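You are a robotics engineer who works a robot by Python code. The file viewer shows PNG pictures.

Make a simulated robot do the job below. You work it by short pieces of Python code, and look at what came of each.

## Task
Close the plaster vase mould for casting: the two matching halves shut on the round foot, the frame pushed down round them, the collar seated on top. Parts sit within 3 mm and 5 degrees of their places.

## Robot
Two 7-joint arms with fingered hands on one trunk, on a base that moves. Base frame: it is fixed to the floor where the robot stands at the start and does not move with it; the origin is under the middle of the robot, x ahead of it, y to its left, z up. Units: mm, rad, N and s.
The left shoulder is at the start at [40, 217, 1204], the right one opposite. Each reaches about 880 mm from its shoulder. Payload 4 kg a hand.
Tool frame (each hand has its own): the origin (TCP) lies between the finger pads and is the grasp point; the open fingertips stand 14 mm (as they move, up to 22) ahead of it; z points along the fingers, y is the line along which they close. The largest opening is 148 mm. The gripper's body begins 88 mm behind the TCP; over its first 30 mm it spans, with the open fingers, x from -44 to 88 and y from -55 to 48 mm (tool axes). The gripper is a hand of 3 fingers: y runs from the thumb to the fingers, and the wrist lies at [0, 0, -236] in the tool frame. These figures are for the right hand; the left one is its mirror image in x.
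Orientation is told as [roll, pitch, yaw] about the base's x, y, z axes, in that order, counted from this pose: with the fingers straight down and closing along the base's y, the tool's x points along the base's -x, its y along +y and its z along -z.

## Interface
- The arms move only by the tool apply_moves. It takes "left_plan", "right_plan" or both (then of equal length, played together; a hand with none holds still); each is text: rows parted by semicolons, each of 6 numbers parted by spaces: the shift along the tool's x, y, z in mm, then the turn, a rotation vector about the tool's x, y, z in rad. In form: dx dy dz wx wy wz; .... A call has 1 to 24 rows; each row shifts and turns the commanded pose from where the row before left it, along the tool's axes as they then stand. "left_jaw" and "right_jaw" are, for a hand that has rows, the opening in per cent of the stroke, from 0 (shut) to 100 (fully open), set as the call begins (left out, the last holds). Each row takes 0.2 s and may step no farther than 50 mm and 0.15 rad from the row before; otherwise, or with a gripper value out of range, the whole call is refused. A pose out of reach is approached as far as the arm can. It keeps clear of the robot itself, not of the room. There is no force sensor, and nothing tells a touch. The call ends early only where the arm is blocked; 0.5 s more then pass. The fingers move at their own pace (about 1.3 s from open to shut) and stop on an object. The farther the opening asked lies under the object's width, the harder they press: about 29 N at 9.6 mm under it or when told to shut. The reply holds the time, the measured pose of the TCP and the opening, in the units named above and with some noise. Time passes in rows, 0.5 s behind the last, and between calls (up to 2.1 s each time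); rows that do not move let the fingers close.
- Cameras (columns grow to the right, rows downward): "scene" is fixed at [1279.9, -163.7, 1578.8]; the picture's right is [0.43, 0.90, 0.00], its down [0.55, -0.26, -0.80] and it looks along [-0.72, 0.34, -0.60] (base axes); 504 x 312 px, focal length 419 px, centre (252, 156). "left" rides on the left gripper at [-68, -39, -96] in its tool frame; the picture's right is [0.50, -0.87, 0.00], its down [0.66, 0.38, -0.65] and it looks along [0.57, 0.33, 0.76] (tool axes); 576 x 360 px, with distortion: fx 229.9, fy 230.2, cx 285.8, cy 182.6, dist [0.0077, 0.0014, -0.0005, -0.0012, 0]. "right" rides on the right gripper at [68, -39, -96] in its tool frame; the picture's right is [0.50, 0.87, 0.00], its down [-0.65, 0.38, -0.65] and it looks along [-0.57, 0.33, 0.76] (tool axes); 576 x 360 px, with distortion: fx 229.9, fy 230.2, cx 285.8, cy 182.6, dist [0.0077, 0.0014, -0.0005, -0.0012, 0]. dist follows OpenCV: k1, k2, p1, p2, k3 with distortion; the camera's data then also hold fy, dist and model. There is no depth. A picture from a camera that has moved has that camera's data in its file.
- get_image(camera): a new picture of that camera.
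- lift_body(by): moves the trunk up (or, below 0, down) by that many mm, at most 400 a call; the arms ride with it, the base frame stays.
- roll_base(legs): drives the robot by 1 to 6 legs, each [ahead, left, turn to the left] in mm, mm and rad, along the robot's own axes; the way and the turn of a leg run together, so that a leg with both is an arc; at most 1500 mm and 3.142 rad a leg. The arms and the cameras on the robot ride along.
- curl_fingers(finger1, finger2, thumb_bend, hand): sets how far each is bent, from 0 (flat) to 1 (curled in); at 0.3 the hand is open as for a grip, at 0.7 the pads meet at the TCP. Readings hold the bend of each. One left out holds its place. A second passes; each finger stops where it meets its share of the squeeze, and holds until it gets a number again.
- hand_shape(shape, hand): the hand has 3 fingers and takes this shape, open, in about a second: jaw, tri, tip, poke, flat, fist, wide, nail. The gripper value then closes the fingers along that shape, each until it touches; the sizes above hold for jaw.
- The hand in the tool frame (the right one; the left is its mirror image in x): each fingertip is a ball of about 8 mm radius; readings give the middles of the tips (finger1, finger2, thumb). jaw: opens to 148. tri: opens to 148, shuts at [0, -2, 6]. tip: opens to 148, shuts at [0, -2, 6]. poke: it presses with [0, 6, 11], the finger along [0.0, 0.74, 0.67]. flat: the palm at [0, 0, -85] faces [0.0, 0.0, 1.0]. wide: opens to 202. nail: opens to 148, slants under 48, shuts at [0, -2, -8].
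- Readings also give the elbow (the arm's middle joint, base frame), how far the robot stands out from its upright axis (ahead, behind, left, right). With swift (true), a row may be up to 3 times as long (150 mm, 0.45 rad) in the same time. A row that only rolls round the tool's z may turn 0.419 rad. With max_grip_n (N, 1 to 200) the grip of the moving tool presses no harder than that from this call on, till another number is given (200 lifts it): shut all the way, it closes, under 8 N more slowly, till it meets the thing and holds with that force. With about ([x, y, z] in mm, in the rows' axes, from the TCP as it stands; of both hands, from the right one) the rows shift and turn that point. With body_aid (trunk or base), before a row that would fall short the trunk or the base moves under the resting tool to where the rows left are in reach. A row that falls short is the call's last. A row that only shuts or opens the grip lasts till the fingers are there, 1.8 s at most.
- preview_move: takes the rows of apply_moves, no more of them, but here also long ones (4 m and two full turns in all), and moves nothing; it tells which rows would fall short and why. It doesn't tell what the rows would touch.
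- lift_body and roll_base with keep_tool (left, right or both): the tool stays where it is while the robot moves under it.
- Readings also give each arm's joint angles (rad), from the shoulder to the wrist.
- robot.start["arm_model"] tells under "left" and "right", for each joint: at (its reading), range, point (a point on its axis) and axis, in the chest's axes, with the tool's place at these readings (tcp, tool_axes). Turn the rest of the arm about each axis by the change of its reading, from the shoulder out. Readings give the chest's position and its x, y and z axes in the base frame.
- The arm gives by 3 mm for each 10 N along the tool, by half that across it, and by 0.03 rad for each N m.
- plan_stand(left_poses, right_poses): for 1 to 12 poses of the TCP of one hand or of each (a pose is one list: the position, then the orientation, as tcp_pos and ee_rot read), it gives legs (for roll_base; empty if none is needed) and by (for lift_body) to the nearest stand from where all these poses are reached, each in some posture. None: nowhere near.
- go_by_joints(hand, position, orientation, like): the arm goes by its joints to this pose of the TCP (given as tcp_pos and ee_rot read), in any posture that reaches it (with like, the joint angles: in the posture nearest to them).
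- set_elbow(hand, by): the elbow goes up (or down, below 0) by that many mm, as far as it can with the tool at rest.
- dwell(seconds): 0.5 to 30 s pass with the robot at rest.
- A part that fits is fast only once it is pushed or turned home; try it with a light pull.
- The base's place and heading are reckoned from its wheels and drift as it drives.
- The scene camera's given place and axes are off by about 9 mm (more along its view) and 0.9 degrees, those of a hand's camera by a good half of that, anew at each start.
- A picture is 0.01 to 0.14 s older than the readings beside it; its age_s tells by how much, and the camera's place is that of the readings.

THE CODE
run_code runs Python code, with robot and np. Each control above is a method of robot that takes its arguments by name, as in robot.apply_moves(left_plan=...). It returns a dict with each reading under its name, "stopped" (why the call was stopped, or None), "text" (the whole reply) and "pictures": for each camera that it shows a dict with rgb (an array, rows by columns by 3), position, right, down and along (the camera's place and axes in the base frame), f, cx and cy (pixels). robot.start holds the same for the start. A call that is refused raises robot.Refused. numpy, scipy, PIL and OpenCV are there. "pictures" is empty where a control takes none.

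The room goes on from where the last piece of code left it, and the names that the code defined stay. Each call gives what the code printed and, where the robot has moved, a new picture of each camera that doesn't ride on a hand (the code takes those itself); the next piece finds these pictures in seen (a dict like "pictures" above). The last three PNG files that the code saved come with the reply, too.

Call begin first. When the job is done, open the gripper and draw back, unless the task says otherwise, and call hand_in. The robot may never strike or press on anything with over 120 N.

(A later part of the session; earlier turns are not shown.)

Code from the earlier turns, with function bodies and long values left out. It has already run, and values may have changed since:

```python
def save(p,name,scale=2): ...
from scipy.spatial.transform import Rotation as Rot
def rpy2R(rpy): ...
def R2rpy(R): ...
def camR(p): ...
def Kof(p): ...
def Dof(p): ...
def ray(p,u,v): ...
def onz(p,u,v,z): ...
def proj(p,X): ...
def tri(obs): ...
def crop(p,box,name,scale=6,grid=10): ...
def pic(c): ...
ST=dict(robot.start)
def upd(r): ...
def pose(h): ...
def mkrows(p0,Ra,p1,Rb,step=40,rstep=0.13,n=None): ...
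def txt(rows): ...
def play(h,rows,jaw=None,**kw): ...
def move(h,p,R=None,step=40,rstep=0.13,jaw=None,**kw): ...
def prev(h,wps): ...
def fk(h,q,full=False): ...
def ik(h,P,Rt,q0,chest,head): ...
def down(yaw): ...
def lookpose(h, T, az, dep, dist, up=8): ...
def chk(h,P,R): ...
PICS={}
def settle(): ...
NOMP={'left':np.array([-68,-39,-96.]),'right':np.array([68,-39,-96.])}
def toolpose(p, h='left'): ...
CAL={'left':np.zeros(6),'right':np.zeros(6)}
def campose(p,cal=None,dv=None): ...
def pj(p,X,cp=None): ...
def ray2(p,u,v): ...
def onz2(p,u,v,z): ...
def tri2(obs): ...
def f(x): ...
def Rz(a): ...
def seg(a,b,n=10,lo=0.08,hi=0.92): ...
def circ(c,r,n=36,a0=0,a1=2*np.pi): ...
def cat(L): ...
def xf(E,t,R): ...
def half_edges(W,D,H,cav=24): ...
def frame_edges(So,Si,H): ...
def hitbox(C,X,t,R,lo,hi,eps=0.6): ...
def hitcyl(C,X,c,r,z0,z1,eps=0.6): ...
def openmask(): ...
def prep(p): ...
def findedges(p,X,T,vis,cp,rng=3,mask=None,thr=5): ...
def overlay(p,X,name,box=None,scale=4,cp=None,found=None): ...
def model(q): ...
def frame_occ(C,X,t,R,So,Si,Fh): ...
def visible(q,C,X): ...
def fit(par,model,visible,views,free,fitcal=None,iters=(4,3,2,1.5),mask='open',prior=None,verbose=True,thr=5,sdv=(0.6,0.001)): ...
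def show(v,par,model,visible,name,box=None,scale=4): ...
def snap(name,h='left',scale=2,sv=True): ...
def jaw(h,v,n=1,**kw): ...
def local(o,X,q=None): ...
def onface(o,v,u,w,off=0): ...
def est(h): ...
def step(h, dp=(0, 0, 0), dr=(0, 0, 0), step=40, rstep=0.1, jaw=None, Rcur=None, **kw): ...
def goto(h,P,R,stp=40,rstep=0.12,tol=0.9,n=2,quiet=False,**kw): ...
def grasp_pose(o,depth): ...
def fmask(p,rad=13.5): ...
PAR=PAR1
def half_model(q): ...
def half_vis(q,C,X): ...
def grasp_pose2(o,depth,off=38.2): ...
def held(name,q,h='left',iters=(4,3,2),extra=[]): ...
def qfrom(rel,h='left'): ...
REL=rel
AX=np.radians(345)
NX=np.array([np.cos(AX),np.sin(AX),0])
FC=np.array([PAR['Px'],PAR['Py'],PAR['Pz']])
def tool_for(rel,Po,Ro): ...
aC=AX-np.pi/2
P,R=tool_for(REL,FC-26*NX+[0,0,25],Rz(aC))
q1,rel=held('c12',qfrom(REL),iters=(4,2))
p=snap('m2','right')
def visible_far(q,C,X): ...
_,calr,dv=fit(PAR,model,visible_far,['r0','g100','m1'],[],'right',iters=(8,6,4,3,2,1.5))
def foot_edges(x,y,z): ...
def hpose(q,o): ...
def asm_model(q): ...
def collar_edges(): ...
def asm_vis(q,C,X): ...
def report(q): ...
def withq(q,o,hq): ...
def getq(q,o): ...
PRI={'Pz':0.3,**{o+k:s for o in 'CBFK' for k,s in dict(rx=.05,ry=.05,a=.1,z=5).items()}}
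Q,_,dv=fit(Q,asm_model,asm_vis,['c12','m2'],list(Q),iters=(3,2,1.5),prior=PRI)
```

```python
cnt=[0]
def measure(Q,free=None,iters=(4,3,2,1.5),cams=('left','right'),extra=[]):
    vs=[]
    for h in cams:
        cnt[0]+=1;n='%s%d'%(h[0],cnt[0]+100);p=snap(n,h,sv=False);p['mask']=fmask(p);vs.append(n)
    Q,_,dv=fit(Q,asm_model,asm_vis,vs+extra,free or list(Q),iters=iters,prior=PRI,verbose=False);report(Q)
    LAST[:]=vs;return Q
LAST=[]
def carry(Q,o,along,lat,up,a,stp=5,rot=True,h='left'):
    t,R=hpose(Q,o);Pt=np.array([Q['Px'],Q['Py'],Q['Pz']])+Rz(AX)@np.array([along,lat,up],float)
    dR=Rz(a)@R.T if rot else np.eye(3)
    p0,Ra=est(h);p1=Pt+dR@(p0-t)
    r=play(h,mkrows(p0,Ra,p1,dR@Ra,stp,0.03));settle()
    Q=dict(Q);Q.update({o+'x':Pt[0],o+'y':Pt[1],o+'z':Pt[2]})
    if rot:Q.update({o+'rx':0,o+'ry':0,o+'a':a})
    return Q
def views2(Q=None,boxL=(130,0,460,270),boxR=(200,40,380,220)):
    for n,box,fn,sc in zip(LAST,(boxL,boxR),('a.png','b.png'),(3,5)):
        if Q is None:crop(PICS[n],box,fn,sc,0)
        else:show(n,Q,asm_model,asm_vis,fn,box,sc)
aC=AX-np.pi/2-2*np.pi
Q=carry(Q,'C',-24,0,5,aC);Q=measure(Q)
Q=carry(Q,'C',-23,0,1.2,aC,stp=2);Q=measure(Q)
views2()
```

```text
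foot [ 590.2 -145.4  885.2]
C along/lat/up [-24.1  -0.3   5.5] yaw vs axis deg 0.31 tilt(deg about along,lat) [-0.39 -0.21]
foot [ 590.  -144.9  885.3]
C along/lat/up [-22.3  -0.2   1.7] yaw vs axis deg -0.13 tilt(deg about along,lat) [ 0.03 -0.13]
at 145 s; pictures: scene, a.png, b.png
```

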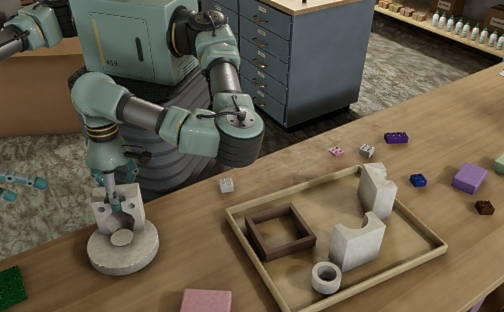

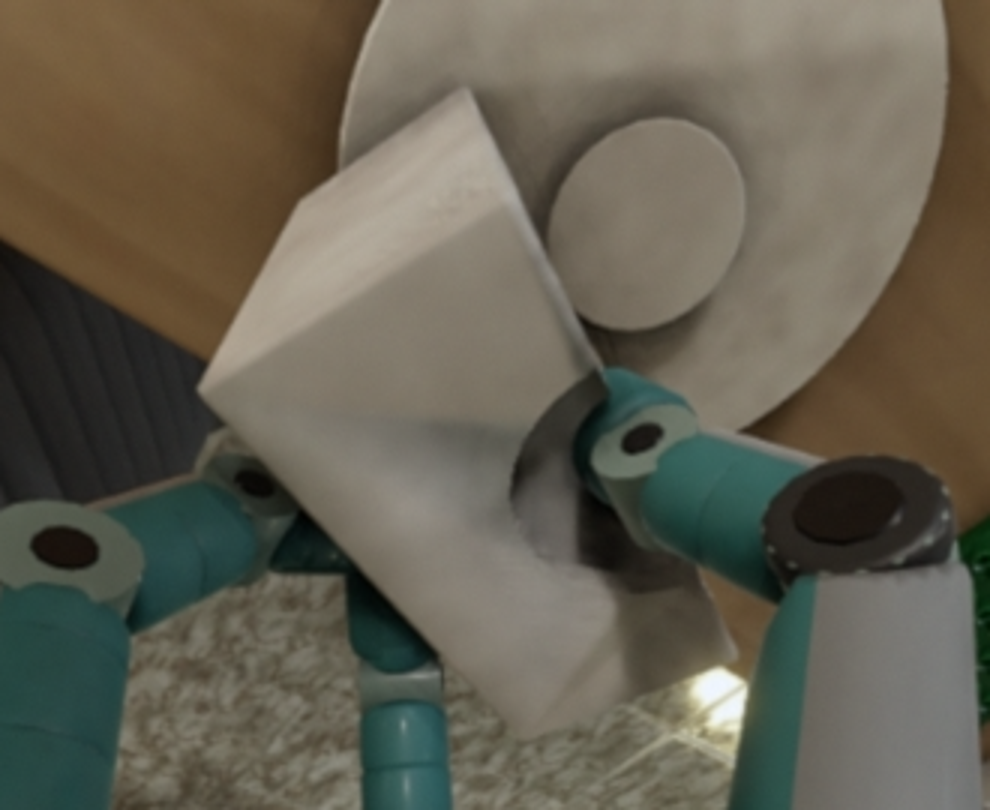

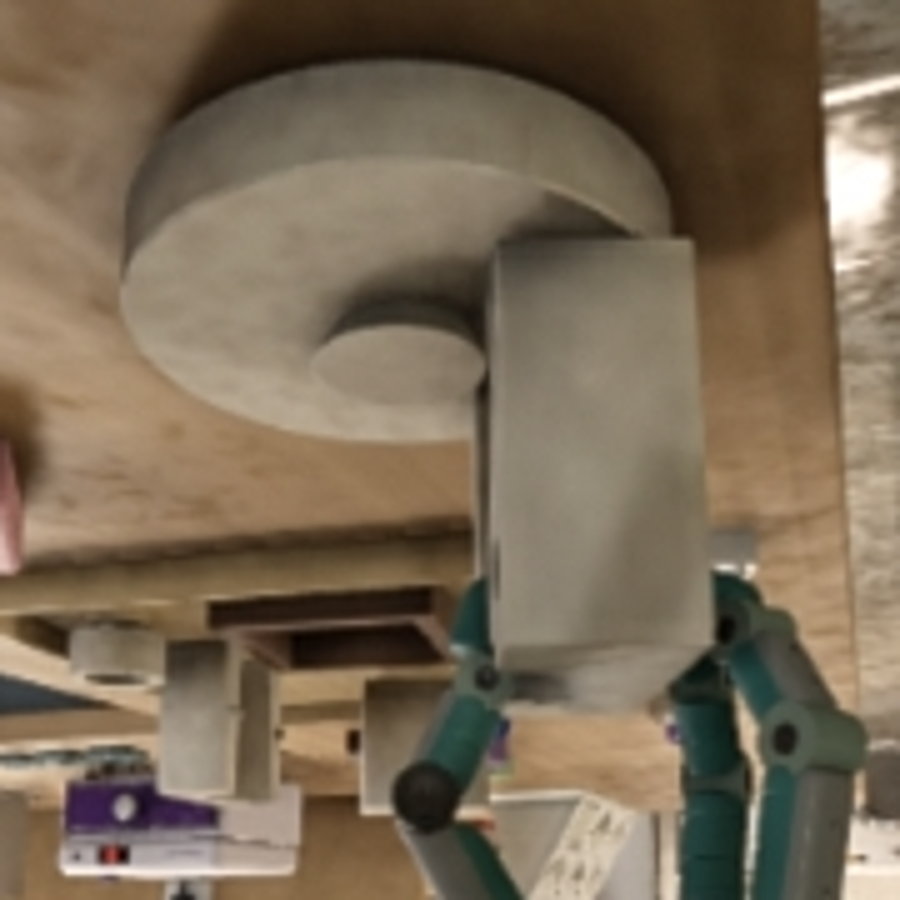

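```python
def nudge(Q,o,d,stp=2,h='left'):
    dw=Rz(AX)@np.array(d,float);step(h,dw,step=stp);settle();Q=dict(Q)
    for k,v in zip('xyz',dw):Q[o+k]+=v
    return Q
Q=nudge(Q,'C',(0,0,-1.0));Q=measure(Q);print(ST['left_fingertips'])
Q=nudge(Q,'C',(5,0,-0.5));Q=measure(Q)
Q=nudge(Q,'C',(8,0,0));Q=measure(Q);print(ST['left_fingertips'])
views2()
```

```text
foot [ 589.9 -144.8  885.3]
C along/lat/up [-22.3  -0.3   1.8] yaw vs axis deg -0.15 tilt(deg about along,lat) [ 0.03 -0.16]
[[-8.2, 14.0, 0.0], [6.9, 13.9, -0.2], [0.7, -33.0, 5.8]]
foot [ 589.4 -145.2  885.1]
C along/lat/up [-18.6  -0.8   1.5] yaw vs axis deg 0.03 tilt(deg about along,lat) [0.06 0.18]
foot [ 590.1 -144.8  885.1]
C along/lat/up [-10.8  -0.2   1.5] yaw vs axis deg -0.11 tilt(deg about along,lat) [0.15 0.09]
[[-8.2, 14.0, 0.0], [6.9, 13.9, -0.2], [0.7, -33.0, 5.8]]
at 149 s; pictures: scene, a.png, b.png
```

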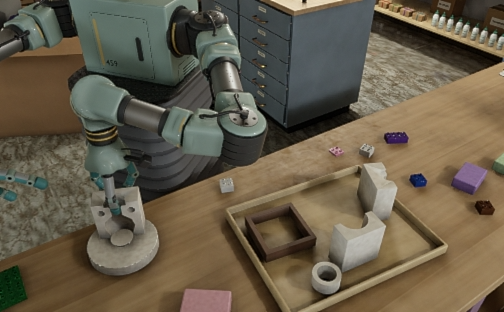

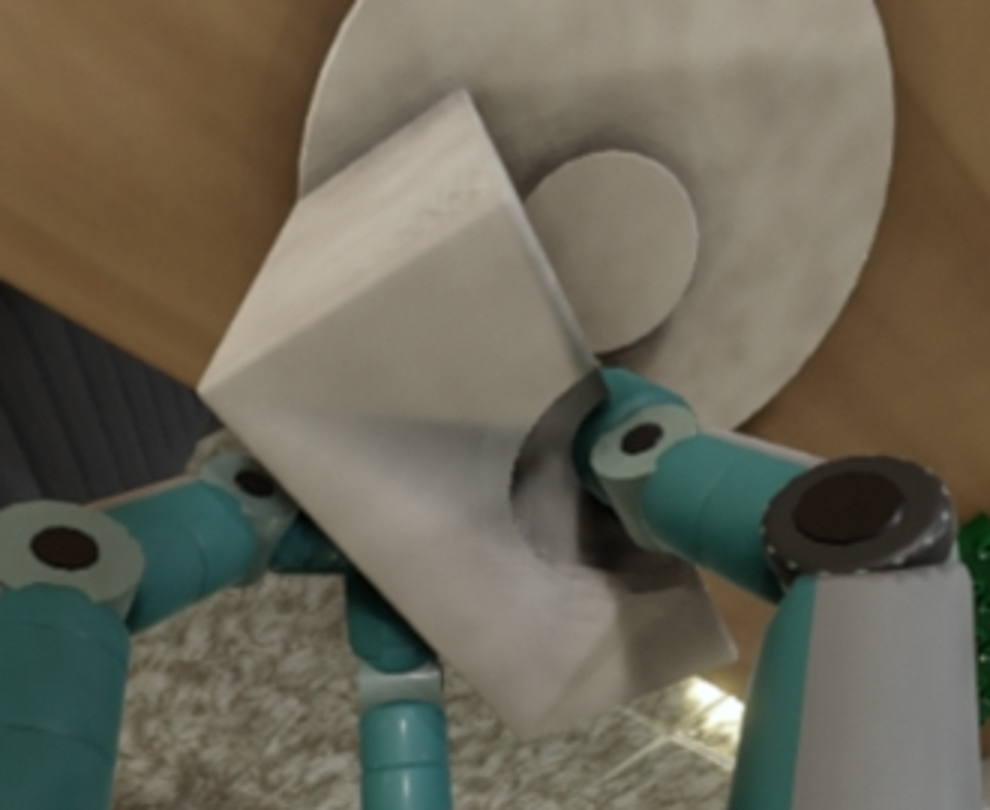

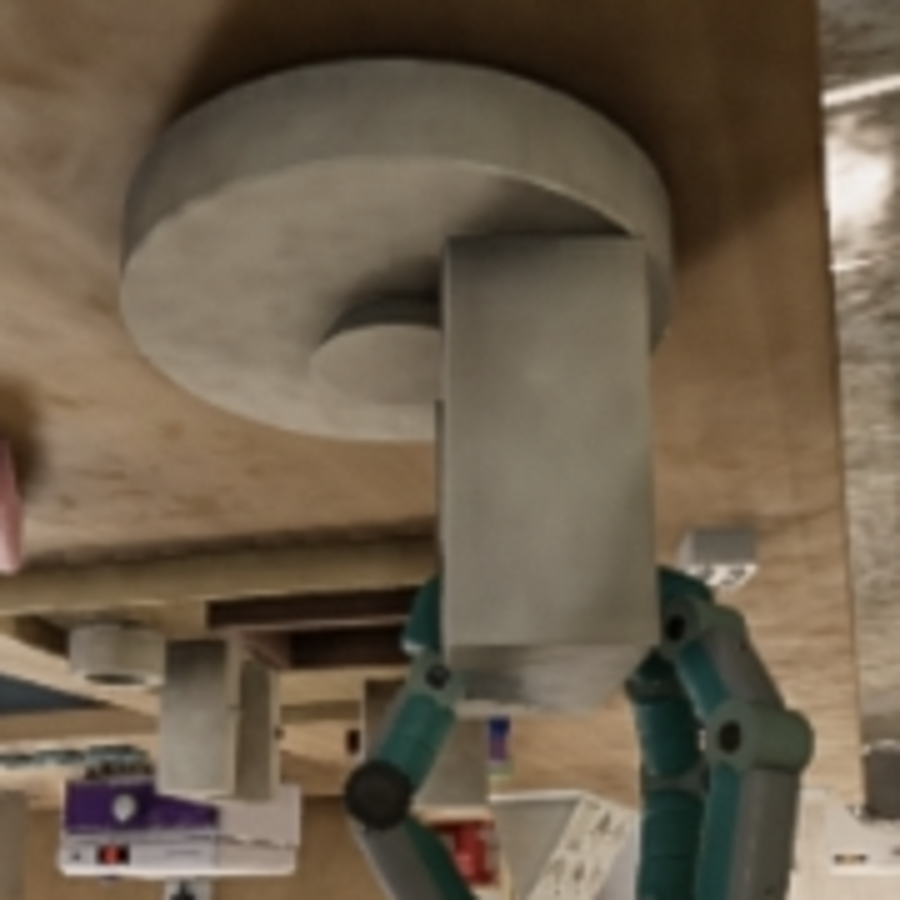

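```python
print(ST['left_tcp_pos'])
Q=nudge(Q,'C',(0,0,-0.8));Q=measure(Q);print(ST['left_fingertips'],ST['left_tcp_pos'])
Q=nudge(Q,'C',(6,0,0));Q=measure(Q);print(ST['left_fingertips'],ST['left_tcp_pos'])
views2()
```

```text
[541.7, -131.9, 968.3]
foot [ 590.  -144.8  885. ]
C along/lat/up [-10.8  -0.2   1.5] yaw vs axis deg -0.13 tilt(deg about along,lat) [0.12 0.09]
[[-8.2, 14.0, 0.0], [6.9, 13.9, -0.2], [0.7, -33.0, 5.8]] [541.7, -131.9, 968.3]
foot [ 590.3 -144.9  885.1]
C along/lat/up [-4.7 -0.2  1.9] yaw vs axis deg -0.28 tilt(deg about along,lat) [0.29 0.08]
[[-8.2, 14.0, 0.0], [6.9, 13.9, -0.2], [0.7, -33.0, 5.8]] [547.4, -132.4, 967.9]
at 151 s; pictures: scene, a.png, b.png
```

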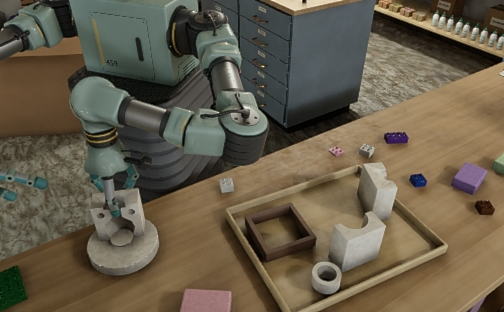

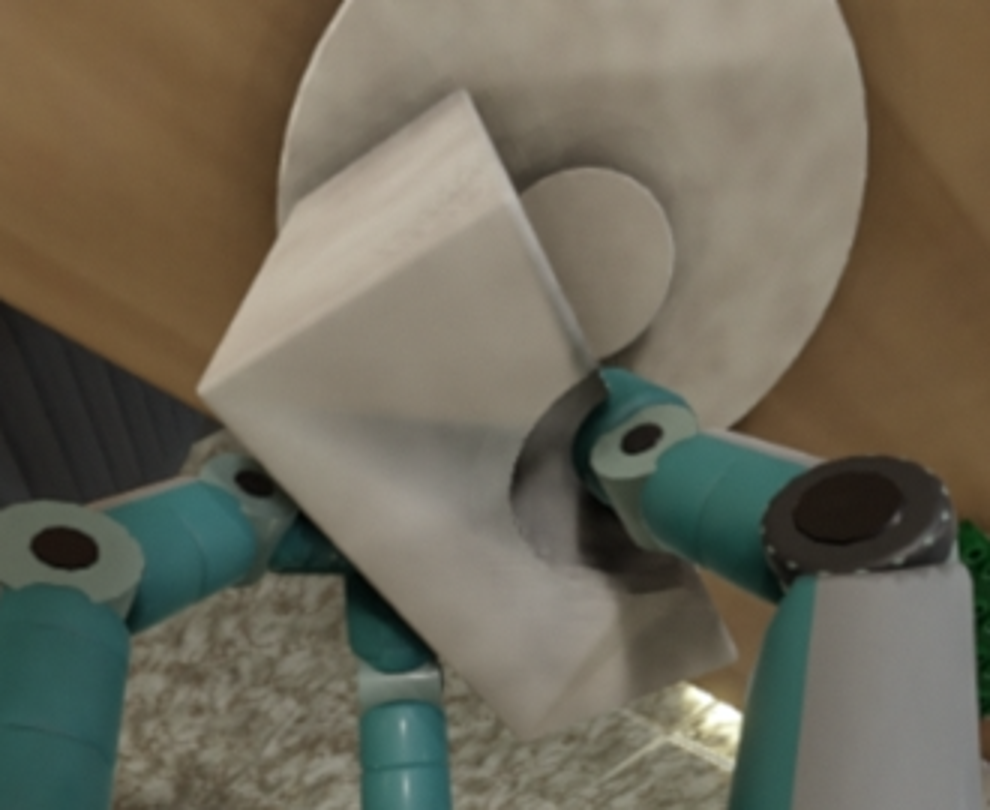

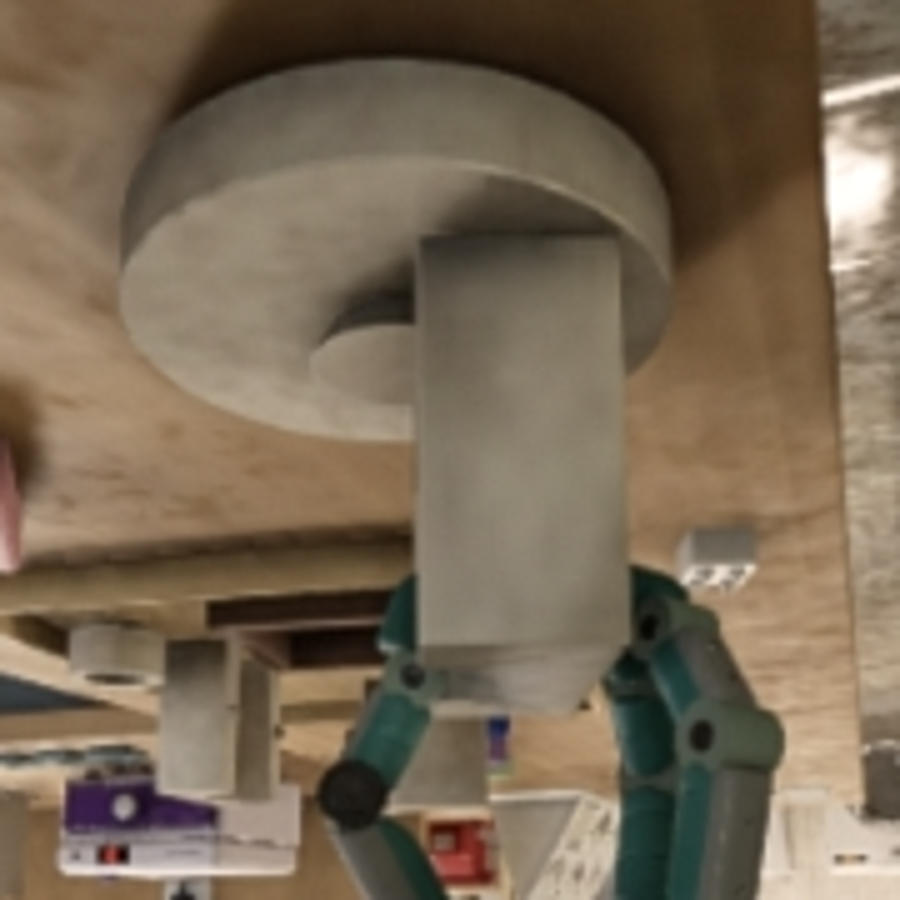

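```python
Q=nudge(Q,'C',(3,0.1,0),stp=1.5);Q=measure(Q)
Q=nudge(Q,'C',(2,0,0),stp=1);Q=measure(Q);print(ST['left_fingertips'],ST['left_tcp_pos'])
views2()
```

```text
foot [ 590.  -144.7  884.9]
C along/lat/up [-2.3 -0.9  1.6] yaw vs axis deg -0.38 tilt(deg about along,lat) [0.1  0.11]
foot [ 590.4 -145.2  885. ]
C along/lat/up [-0.2 -0.5  1.4] yaw vs axis deg -0.37 tilt(deg about along,lat) [0.15 0.11]
[[-8.2, 14.0, 0.0], [6.9, 13.9, -0.2], [0.7, -33.0, 5.8]] [552.8, -135.1, 969.1]
at 154 s; pictures: scene, a.png, b.png
```

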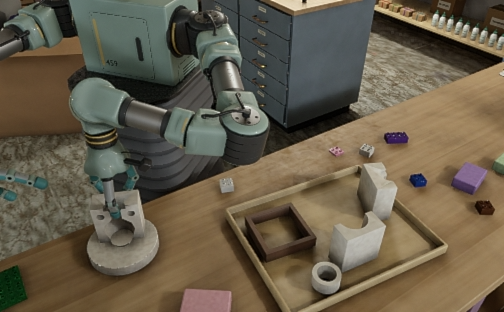

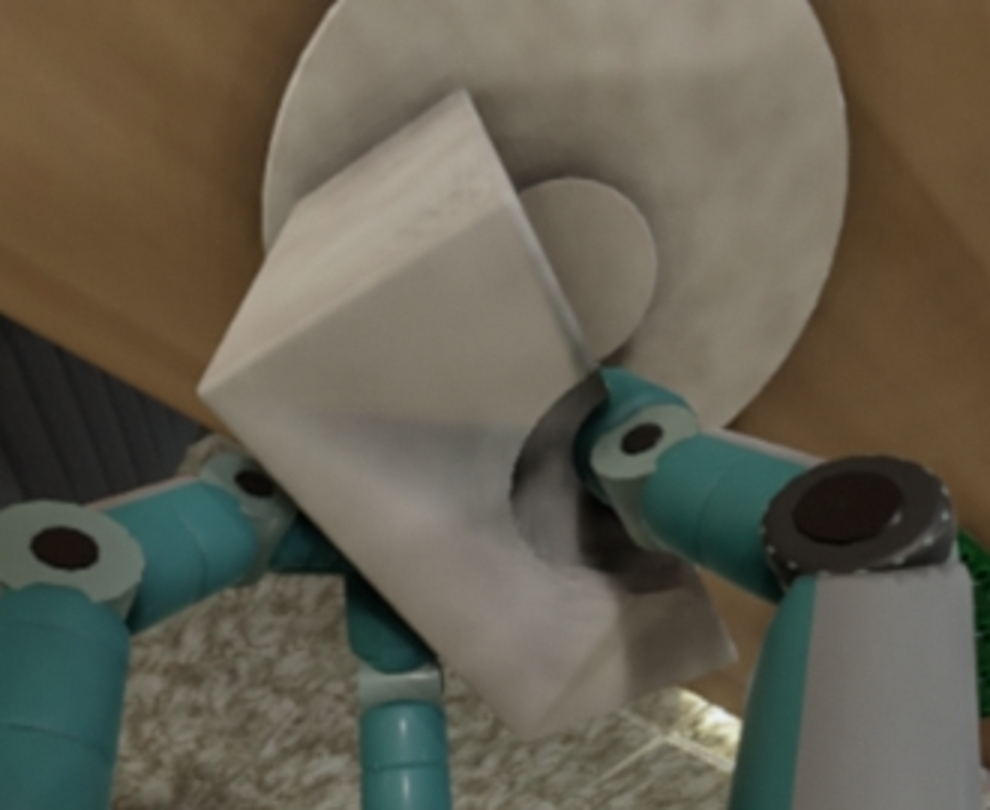

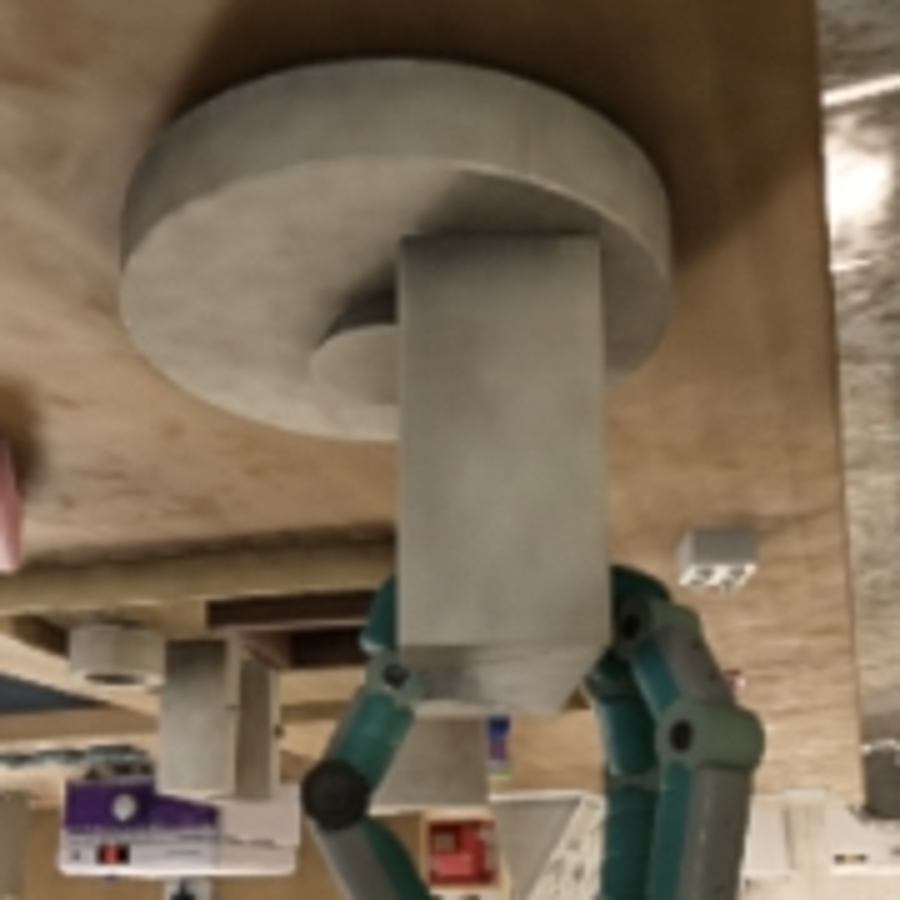

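```python
jaw('left',33,n=3);Q=measure(Q)
jaw('left',40,n=2);jaw('left',58,n=2);Q=measure(Q)
step('left',(0,0,60),step=15);settle();Q=measure(Q)
views2(boxL=(130,0,480,270))
```

```text
left w 46.1 bend [0.67, 0.67, 0.56] tips [[-10.6, 16.8, 0.3], [10.6, 16.8, -0.2], [-0.9, -34.5, 6.7]]
foot [ 590.1 -144.4  885. ]
C along/lat/up [ 0.3 -0.6  1.5] yaw vs axis deg -0.62 tilt(deg about along,lat) [0.1  0.26]
left w 59.6 bend [0.54, 0.54, 0.54] tips [[-32.6, 19.4, 5.5], [33.3, 18.9, 5.5], [-0.2, -37.6, 5.4]]
left w 85.3 bend [0.47, 0.47, 0.47] tips [[-44.3, 24.8, 6.2], [43.9, 24.7, 5.9], [-0.5, -51.2, 6.0]]
foot [ 590.2 -144.5  885. ]
C along/lat/up [ 0.3 -0.7  1.5] yaw vs axis deg -0.71 tilt(deg about along,lat) [0.11 0.2 ]
foot [ 590.5 -144.7  885. ]
C along/lat/up [ 0.4 -0.6  1.5] yaw vs axis deg -0.49 tilt(deg about along,lat) [0.06 0.17]
at 159 s; pictures: scene, a.png, b.png
```

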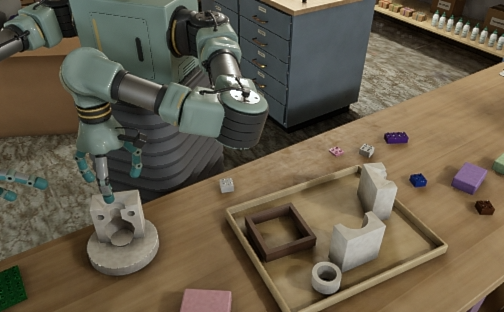

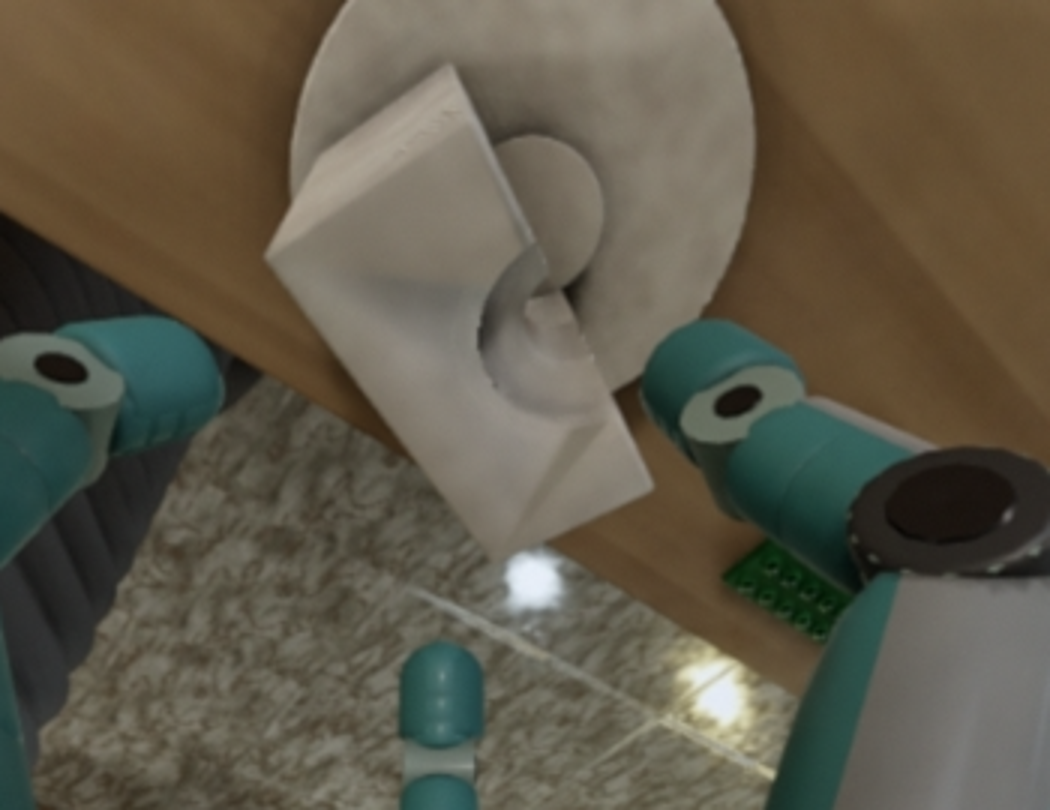

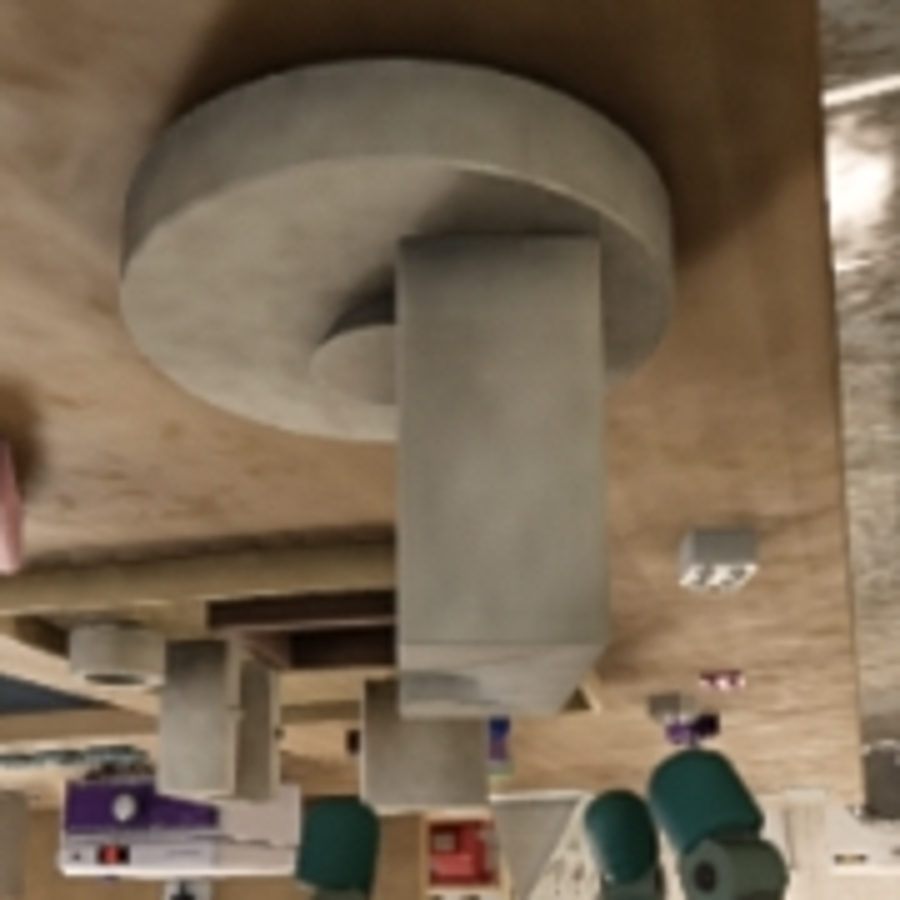

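```python
QC=dict(Q)
move('left',(580,-80,1075),down(np.radians(80)))
move('left',(700,300,1070),down(np.radians(135)))
Pg,Rg=grasp_pose2('B',23,off=38.8)
goto('left',Pg+[0,0,55],Rg)
p=snap('b1');p['mask']=fmask(p)
q=dict(x=PAR['Bx'],y=PAR['By'],z=PAR['zt'],rx=0,ry=0,a=PAR['Ba'])
q1,_,_=fit(q,half_model,half_vis,['b1'],['x','y','a'],iters=(4,2),prior=dict(z=1,rx=.1,ry=.05,a=.1));print(q)
```

```text
left at [ 579.5  -77.2 1075.6] rpy [0.004, -0.003, 1.4] err [-0.5  2.8  0.6] rot err 0.006 w 85.5
left at [ 698.4  298.4 1070.8] rpy [-0.003, 0.005, 2.355] err [-1.6 -1.6  0.8] rot err 0.006 w 85.5
left at [ 728.9  418.6 1001.9] err [-0.2 -1.6 -1.7] rot err [-0.001 -0.    -0.   ] elbow [ 466.  523. 1200.] q [1.599, 2.066, -1.454, 1.759, -2.283, 2.114, 1.018]
n [55] rms px 0.35
{'x': (741.4, 0.6), 'y': (456.5, 0.6), 'a': (-0.332, 0.003)}
{'x': np.float64(741.619885188639), 'y': np.float64(456.85023883100286), 'z': np.float64(866.7087605726226), 'rx': 0, 'ry': 0, 'a': np.float64(-0.32840000086505416)}
at 167 s; pictures: scene, b1.png
```

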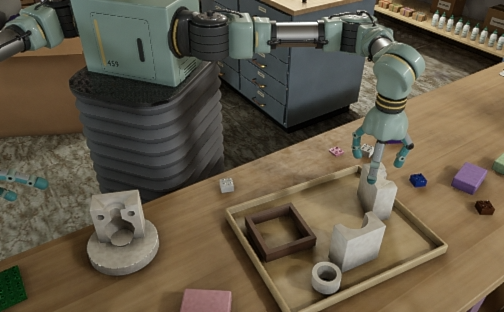

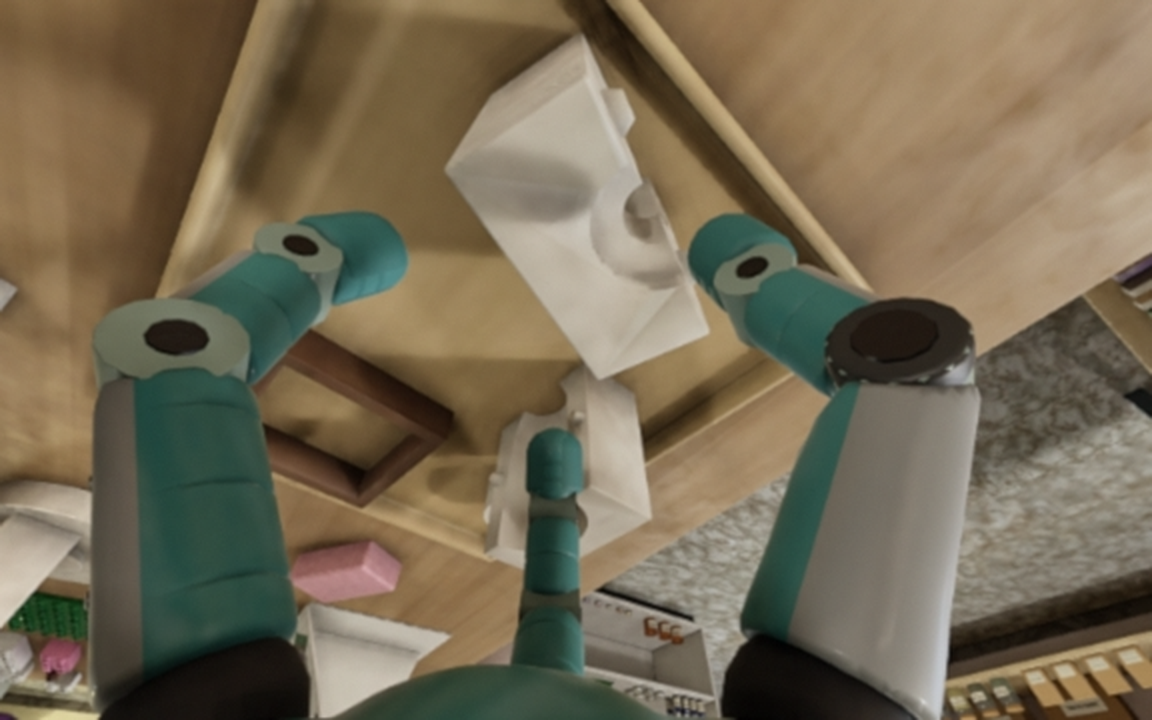

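```python
goto('left',Pg,Rg,stp=15)
jaw('left',45,n=2);jaw('left',34,n=2)
jaw('left',24,n=3);settle();print(ST['left_fingertips'],ST['left_grip_width'])
q1,rel=held('b2',q1)
step('left',(0,0,12),step=3);settle()
q1,rel=held('b3',qfrom(rel),iters=(6,4,2))
upd(robot.dwell(seconds=3))
q1,rel=held('b4',qfrom(rel),iters=(4,2))
```

```text
left at [729.2 420.  947.3] err [ 0.1 -0.1 -1.4] rot err [-0.    -0.    -0.001] elbow [ 464.  525. 1176.] q [1.758, 2.082, -1.71, 1.761, -2.299, 1.962, 1.091]
left w 66.0 bend [0.52, 0.53, 0.52] tips [[-34.7, 21.3, 6.1], [34.7, 20.1, 5.8], [0.4, -40.6, 6.2]]
left w 50.8 bend [0.58, 0.58, 0.56] tips [[-25.8, 15.8, 5.2], [27.4, 15.9, 5.0], [-0.4, -33.9, 5.7]]
left w 41.6 bend [0.69, 0.69, 0.56] tips [[-8.8, 11.5, 0.6], [8.6, 12.1, 1.1], [-0.4, -33.9, 5.7]]
[[-10.0, 11.9, 1.0], [10.4, 11.6, 0.6], [-0.4, -33.9, 5.7]] 41.6
n [41] rms px 0.37
{'x': (742.0, 0.6), 'y': (458.4, 0.7), 'z': (866.4, 0.7), 'rx': (0.002, 0.004), 'ry': (0.006, 0.003), 'a': (-0.329, 0.004)}
in tool [ -0.2 -40.8  81.3] tcp [729.1 419.7 947.7] tips [[-10.0, 11.9, 1.0], [10.4, 11.6, 0.6], [-0.4, -33.9, 5.7]]
n [44] rms px 0.33
{'x': (740.9, 0.6), 'y': (453.4, 0.7), 'z': (877.2, 0.7), 'rx': (-0.046, 0.003), 'ry': (0.017, 0.003), 'a': (-0.346, 0.003)}
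in tool [  0.3 -36.9  82. ] tcp [728.7 418.9 959.3] tips [[-8.3, 14.6, -0.2], [9.7, 13.4, -0.5], [-0.4, -33.0, 6.3]]
n [45] rms px 0.34
{'x': (740.6, 0.6), 'y': (453.3, 0.7), 'z': (876.6, 0.6), 'rx': (-0.044, 0.003), 'ry': (0.02, 0.003), 'a': (-0.351, 0.003)}
in tool [  0.1 -36.7  82.6] tcp [728.7 418.8 959.3] tips [[-8.3, 14.2, 1.1], [8.4, 14.3, 1.0], [0.4, -33.3, 7.4]]
at 180 s; pictures: scene, b2.png, b3.png, b4.png
```

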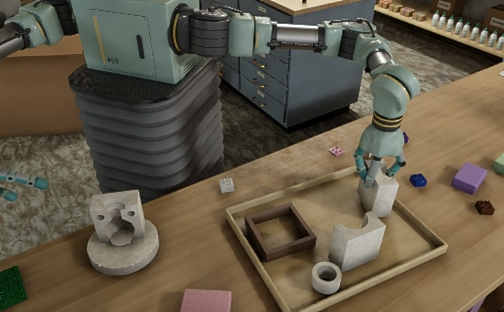

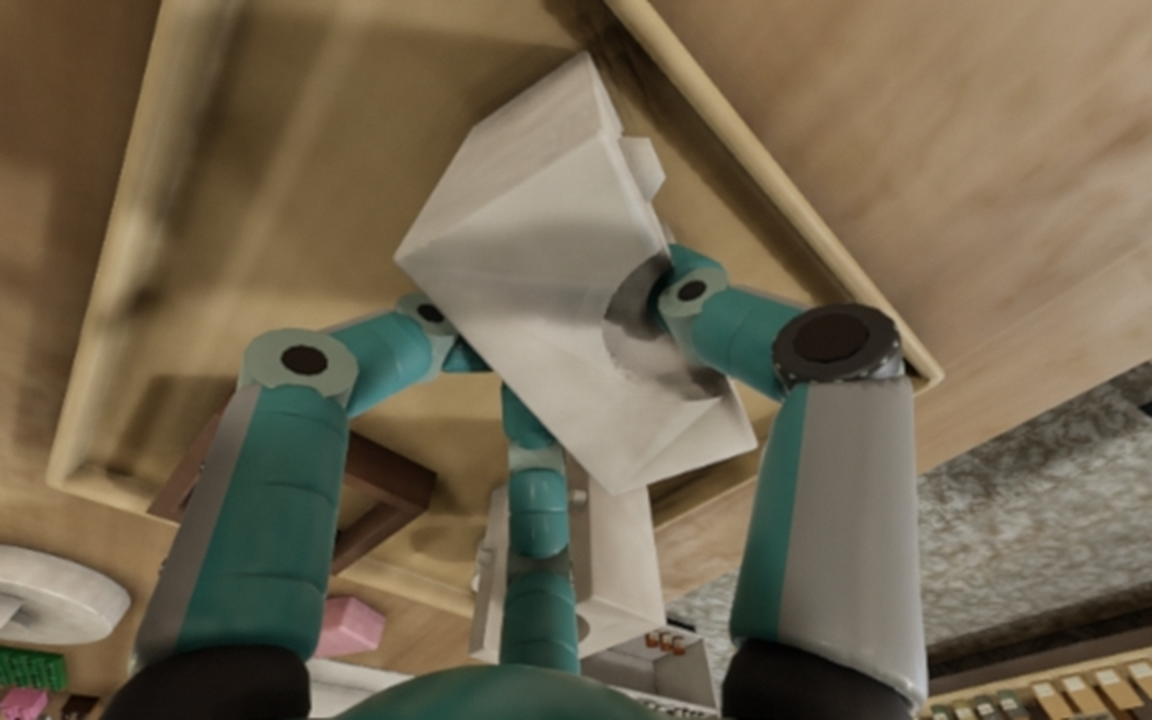

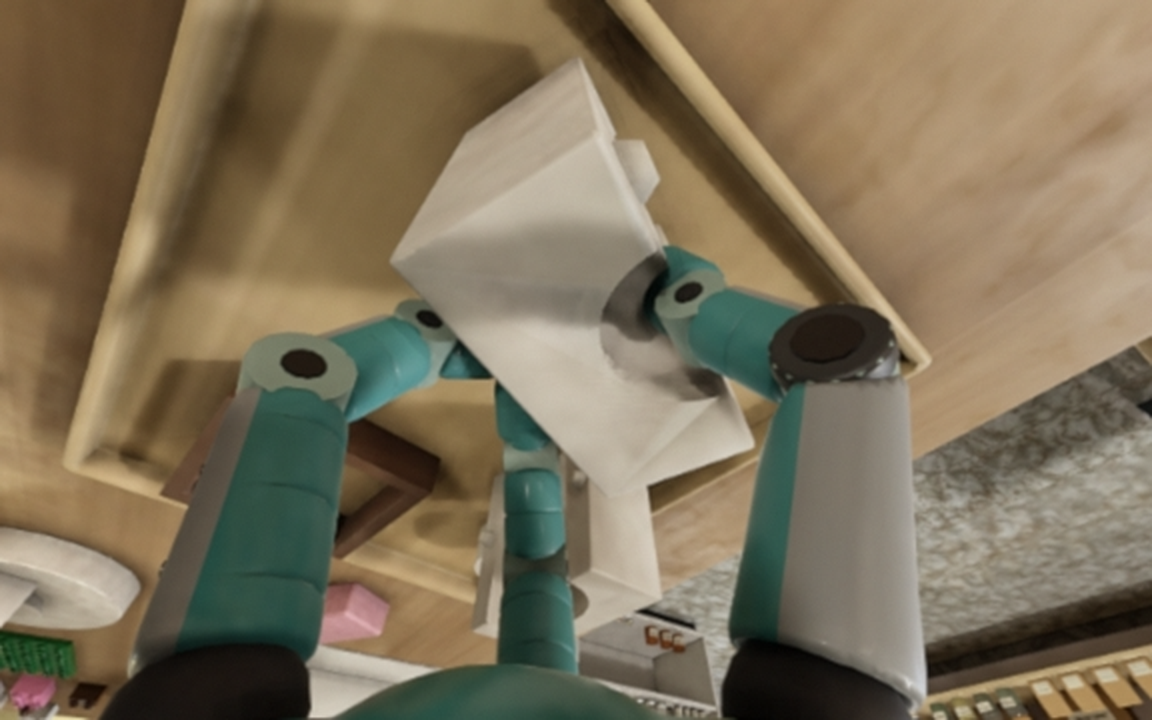

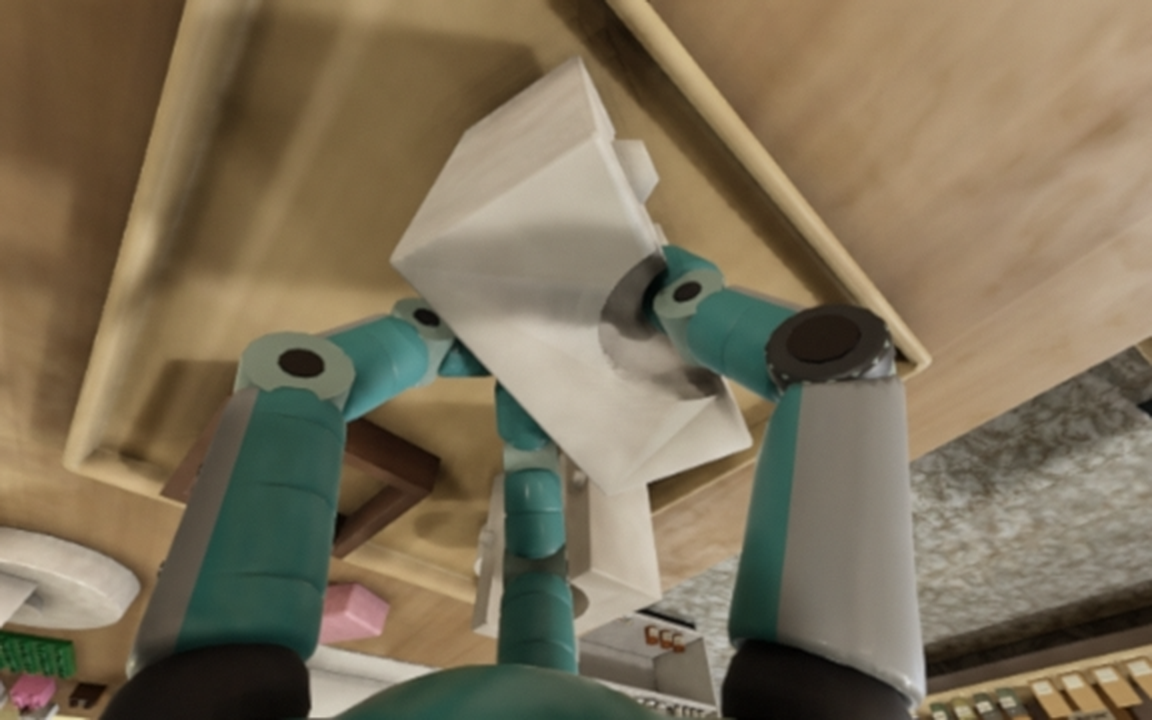

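```python
upd(robot.dwell(seconds=3))
q1,rel=held('b5',qfrom(rel),iters=(4,2))
assert rel[0][2]<84
REL=rel
step('left',(0,0,110),step=15)
move('left',(700,200,1060),down(np.radians(70)),step=25,rstep=0.09);print(ST['left_elbow'])
move('left',(680,0,1040),down(np.radians(-30)),step=25,rstep=0.09);print(ST['left_elbow'])
move('left',(690,-40,1030),down(np.radians(-103)),step=25,rstep=0.09);print(ST['left_elbow'],ST['left_joint angles'])
q1,rel=held('b6',qfrom(REL),iters=(4,2))
```

```text
n [43] rms px 0.31
{'x': (740.7, 0.6), 'y': (453.3, 0.7), 'z': (876.6, 0.6), 'rx': (-0.044, 0.003), 'ry': (0.019, 0.003), 'a': (-0.351, 0.003)}
in tool [  0.1 -36.7  82.6] tcp [728.7 418.8 959.3] tips [[-8.3, 14.2, 1.1], [8.4, 14.3, 1.0], [0.4, -33.3, 7.4]]
left at [ 700.8  199.9 1058.6] rpy [-0.001, 0.0, 1.228] err [ 0.8 -0.1 -1.4] rot err 0.006 w 40.0
[580.7, 447.4, 1222.1]
left at [ 679.2    1.2 1040.7] rpy [0.001, 0.002, -0.526] err [-0.8  1.2  0.7] rot err 0.003 w 40.0
[688.2, 272.3, 1198.0]
left at [ 692.1  -41.6 1028.4] rpy [-0.001, 0.005, -1.799] err [ 2.1 -1.6 -1.6] rot err 0.005 w 40.0
[688.1, 237.3, 1221.1] [1.63, 1.025, -1.44, 1.908, -2.234, 2.152, -2.417]
n [39] rms px 0.40
{'x': (656.0, 0.8), 'y': (-32.8, 0.7), 'z': (946.1, 0.7), 'rx': (-0.009, 0.004), 'ry': (-0.039, 0.005), 'a': (1.331, 0.003)}
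in tool [ -0.2 -36.7  82.8] tcp [ 691.7  -41.4 1028.8] tips [[-8.3, 14.2, 1.1], [8.4, 14.3, 1.0], [0.4, -33.3, 7.4]]
at 198 s; pictures: scene, b5.png, b6.png
```

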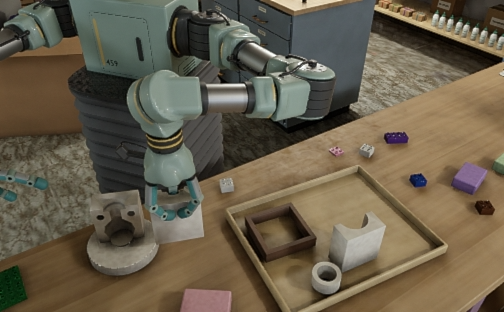

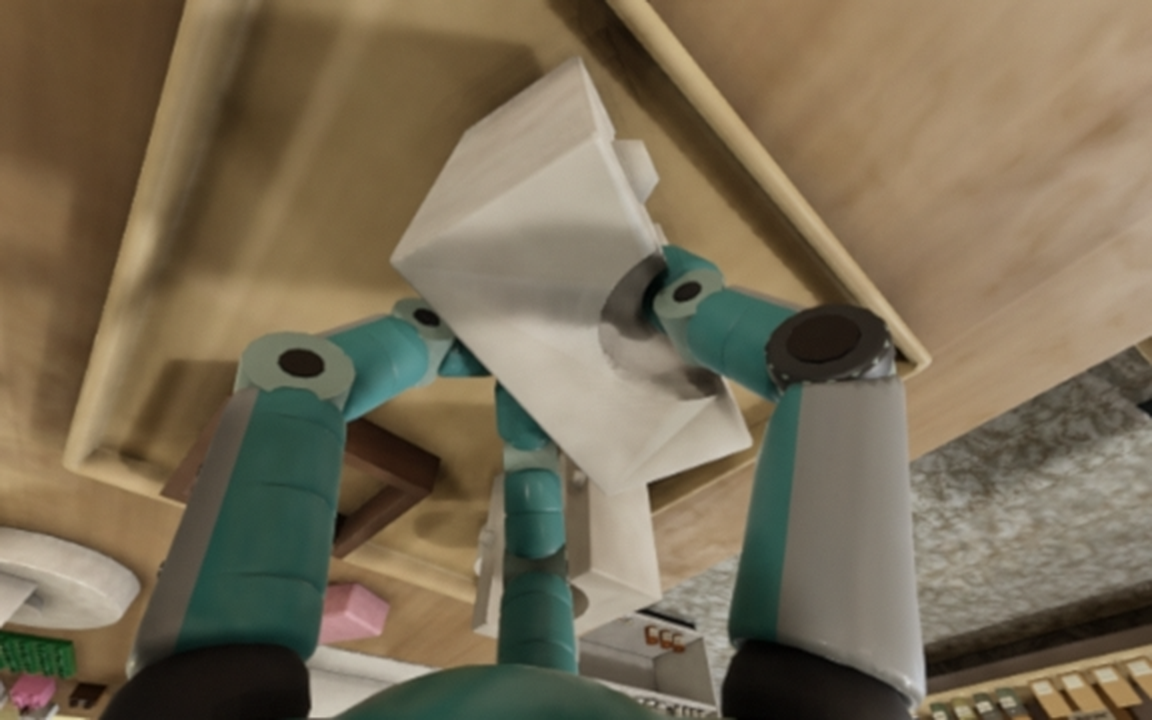

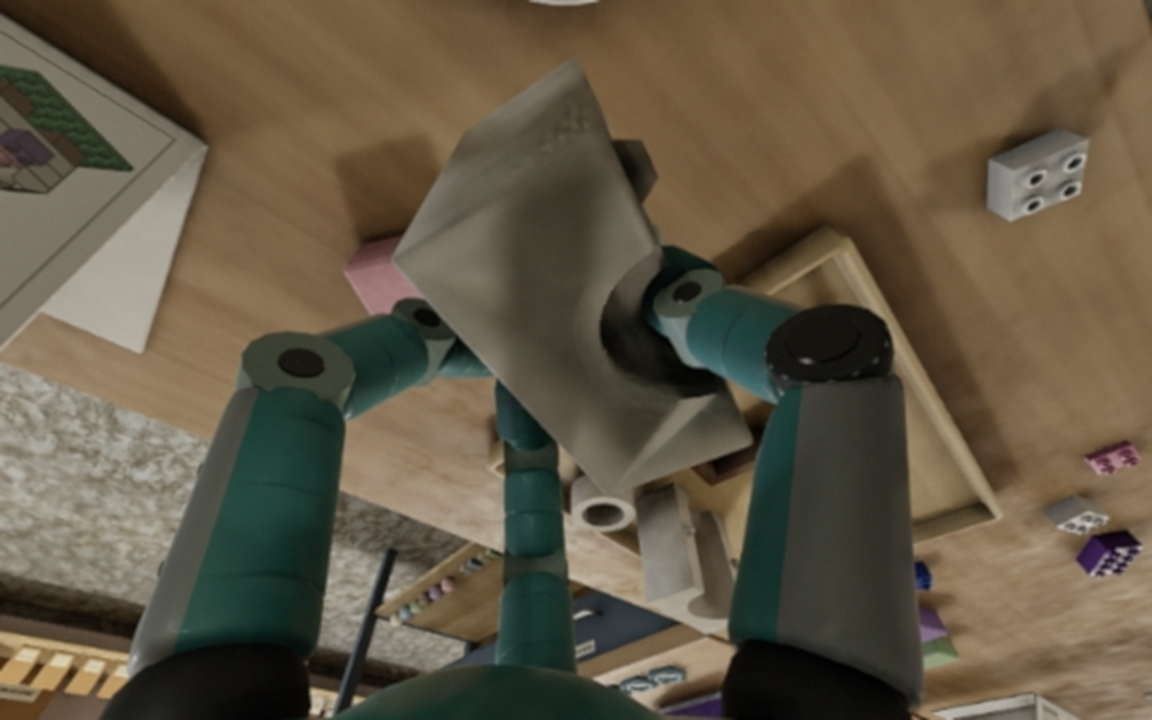

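```python
REL=rel
aB=AX+np.pi/2-2*np.pi+np.radians(-0.5)
P,R=tool_for(REL,FC+45*NX+[0,0,35],Rz(aB))
goto('left',P,R,stp=20,rstep=0.05,n=0)
Q=withq(QC,'B',qfrom(REL));Q=measure(Q)
Q=carry(Q,'B',25,-0.5,8,aB,stp=8);Q=measure(Q)
views2(boxL=(130,0,480,270))
```

```text
left at [ 672.9 -165.8 1002. ] err [0.4 1.  0.5] rot err [ 0.    -0.     0.002] elbow [ 686.  114. 1208.] q [1.566, 0.682, -1.44, 1.593, -2.258, 2.108, -2.396]
foot [ 590.5 -144.8  885. ]
C along/lat/up [-0.4 -1.2  1.1] yaw vs axis deg -0.28 tilt(deg about along,lat) [-1.04  0.49]
B along/lat/up [45.6 -0.  35.6] yaw vs axis deg 0.12 tilt(deg about along,lat) [-0.18 -0.11]
foot [ 590.7 -144.7  885.1]
C along/lat/up [ 0.1 -0.1  1. ] yaw vs axis deg -0.49 tilt(deg about along,lat) [-0.41  0.28]
B along/lat/up [24.6 -0.7  7.4] yaw vs axis deg -0.32 tilt(deg about along,lat) [-0.26 -0.01]
at 202 s; pictures: scene, a.png, b.png
```

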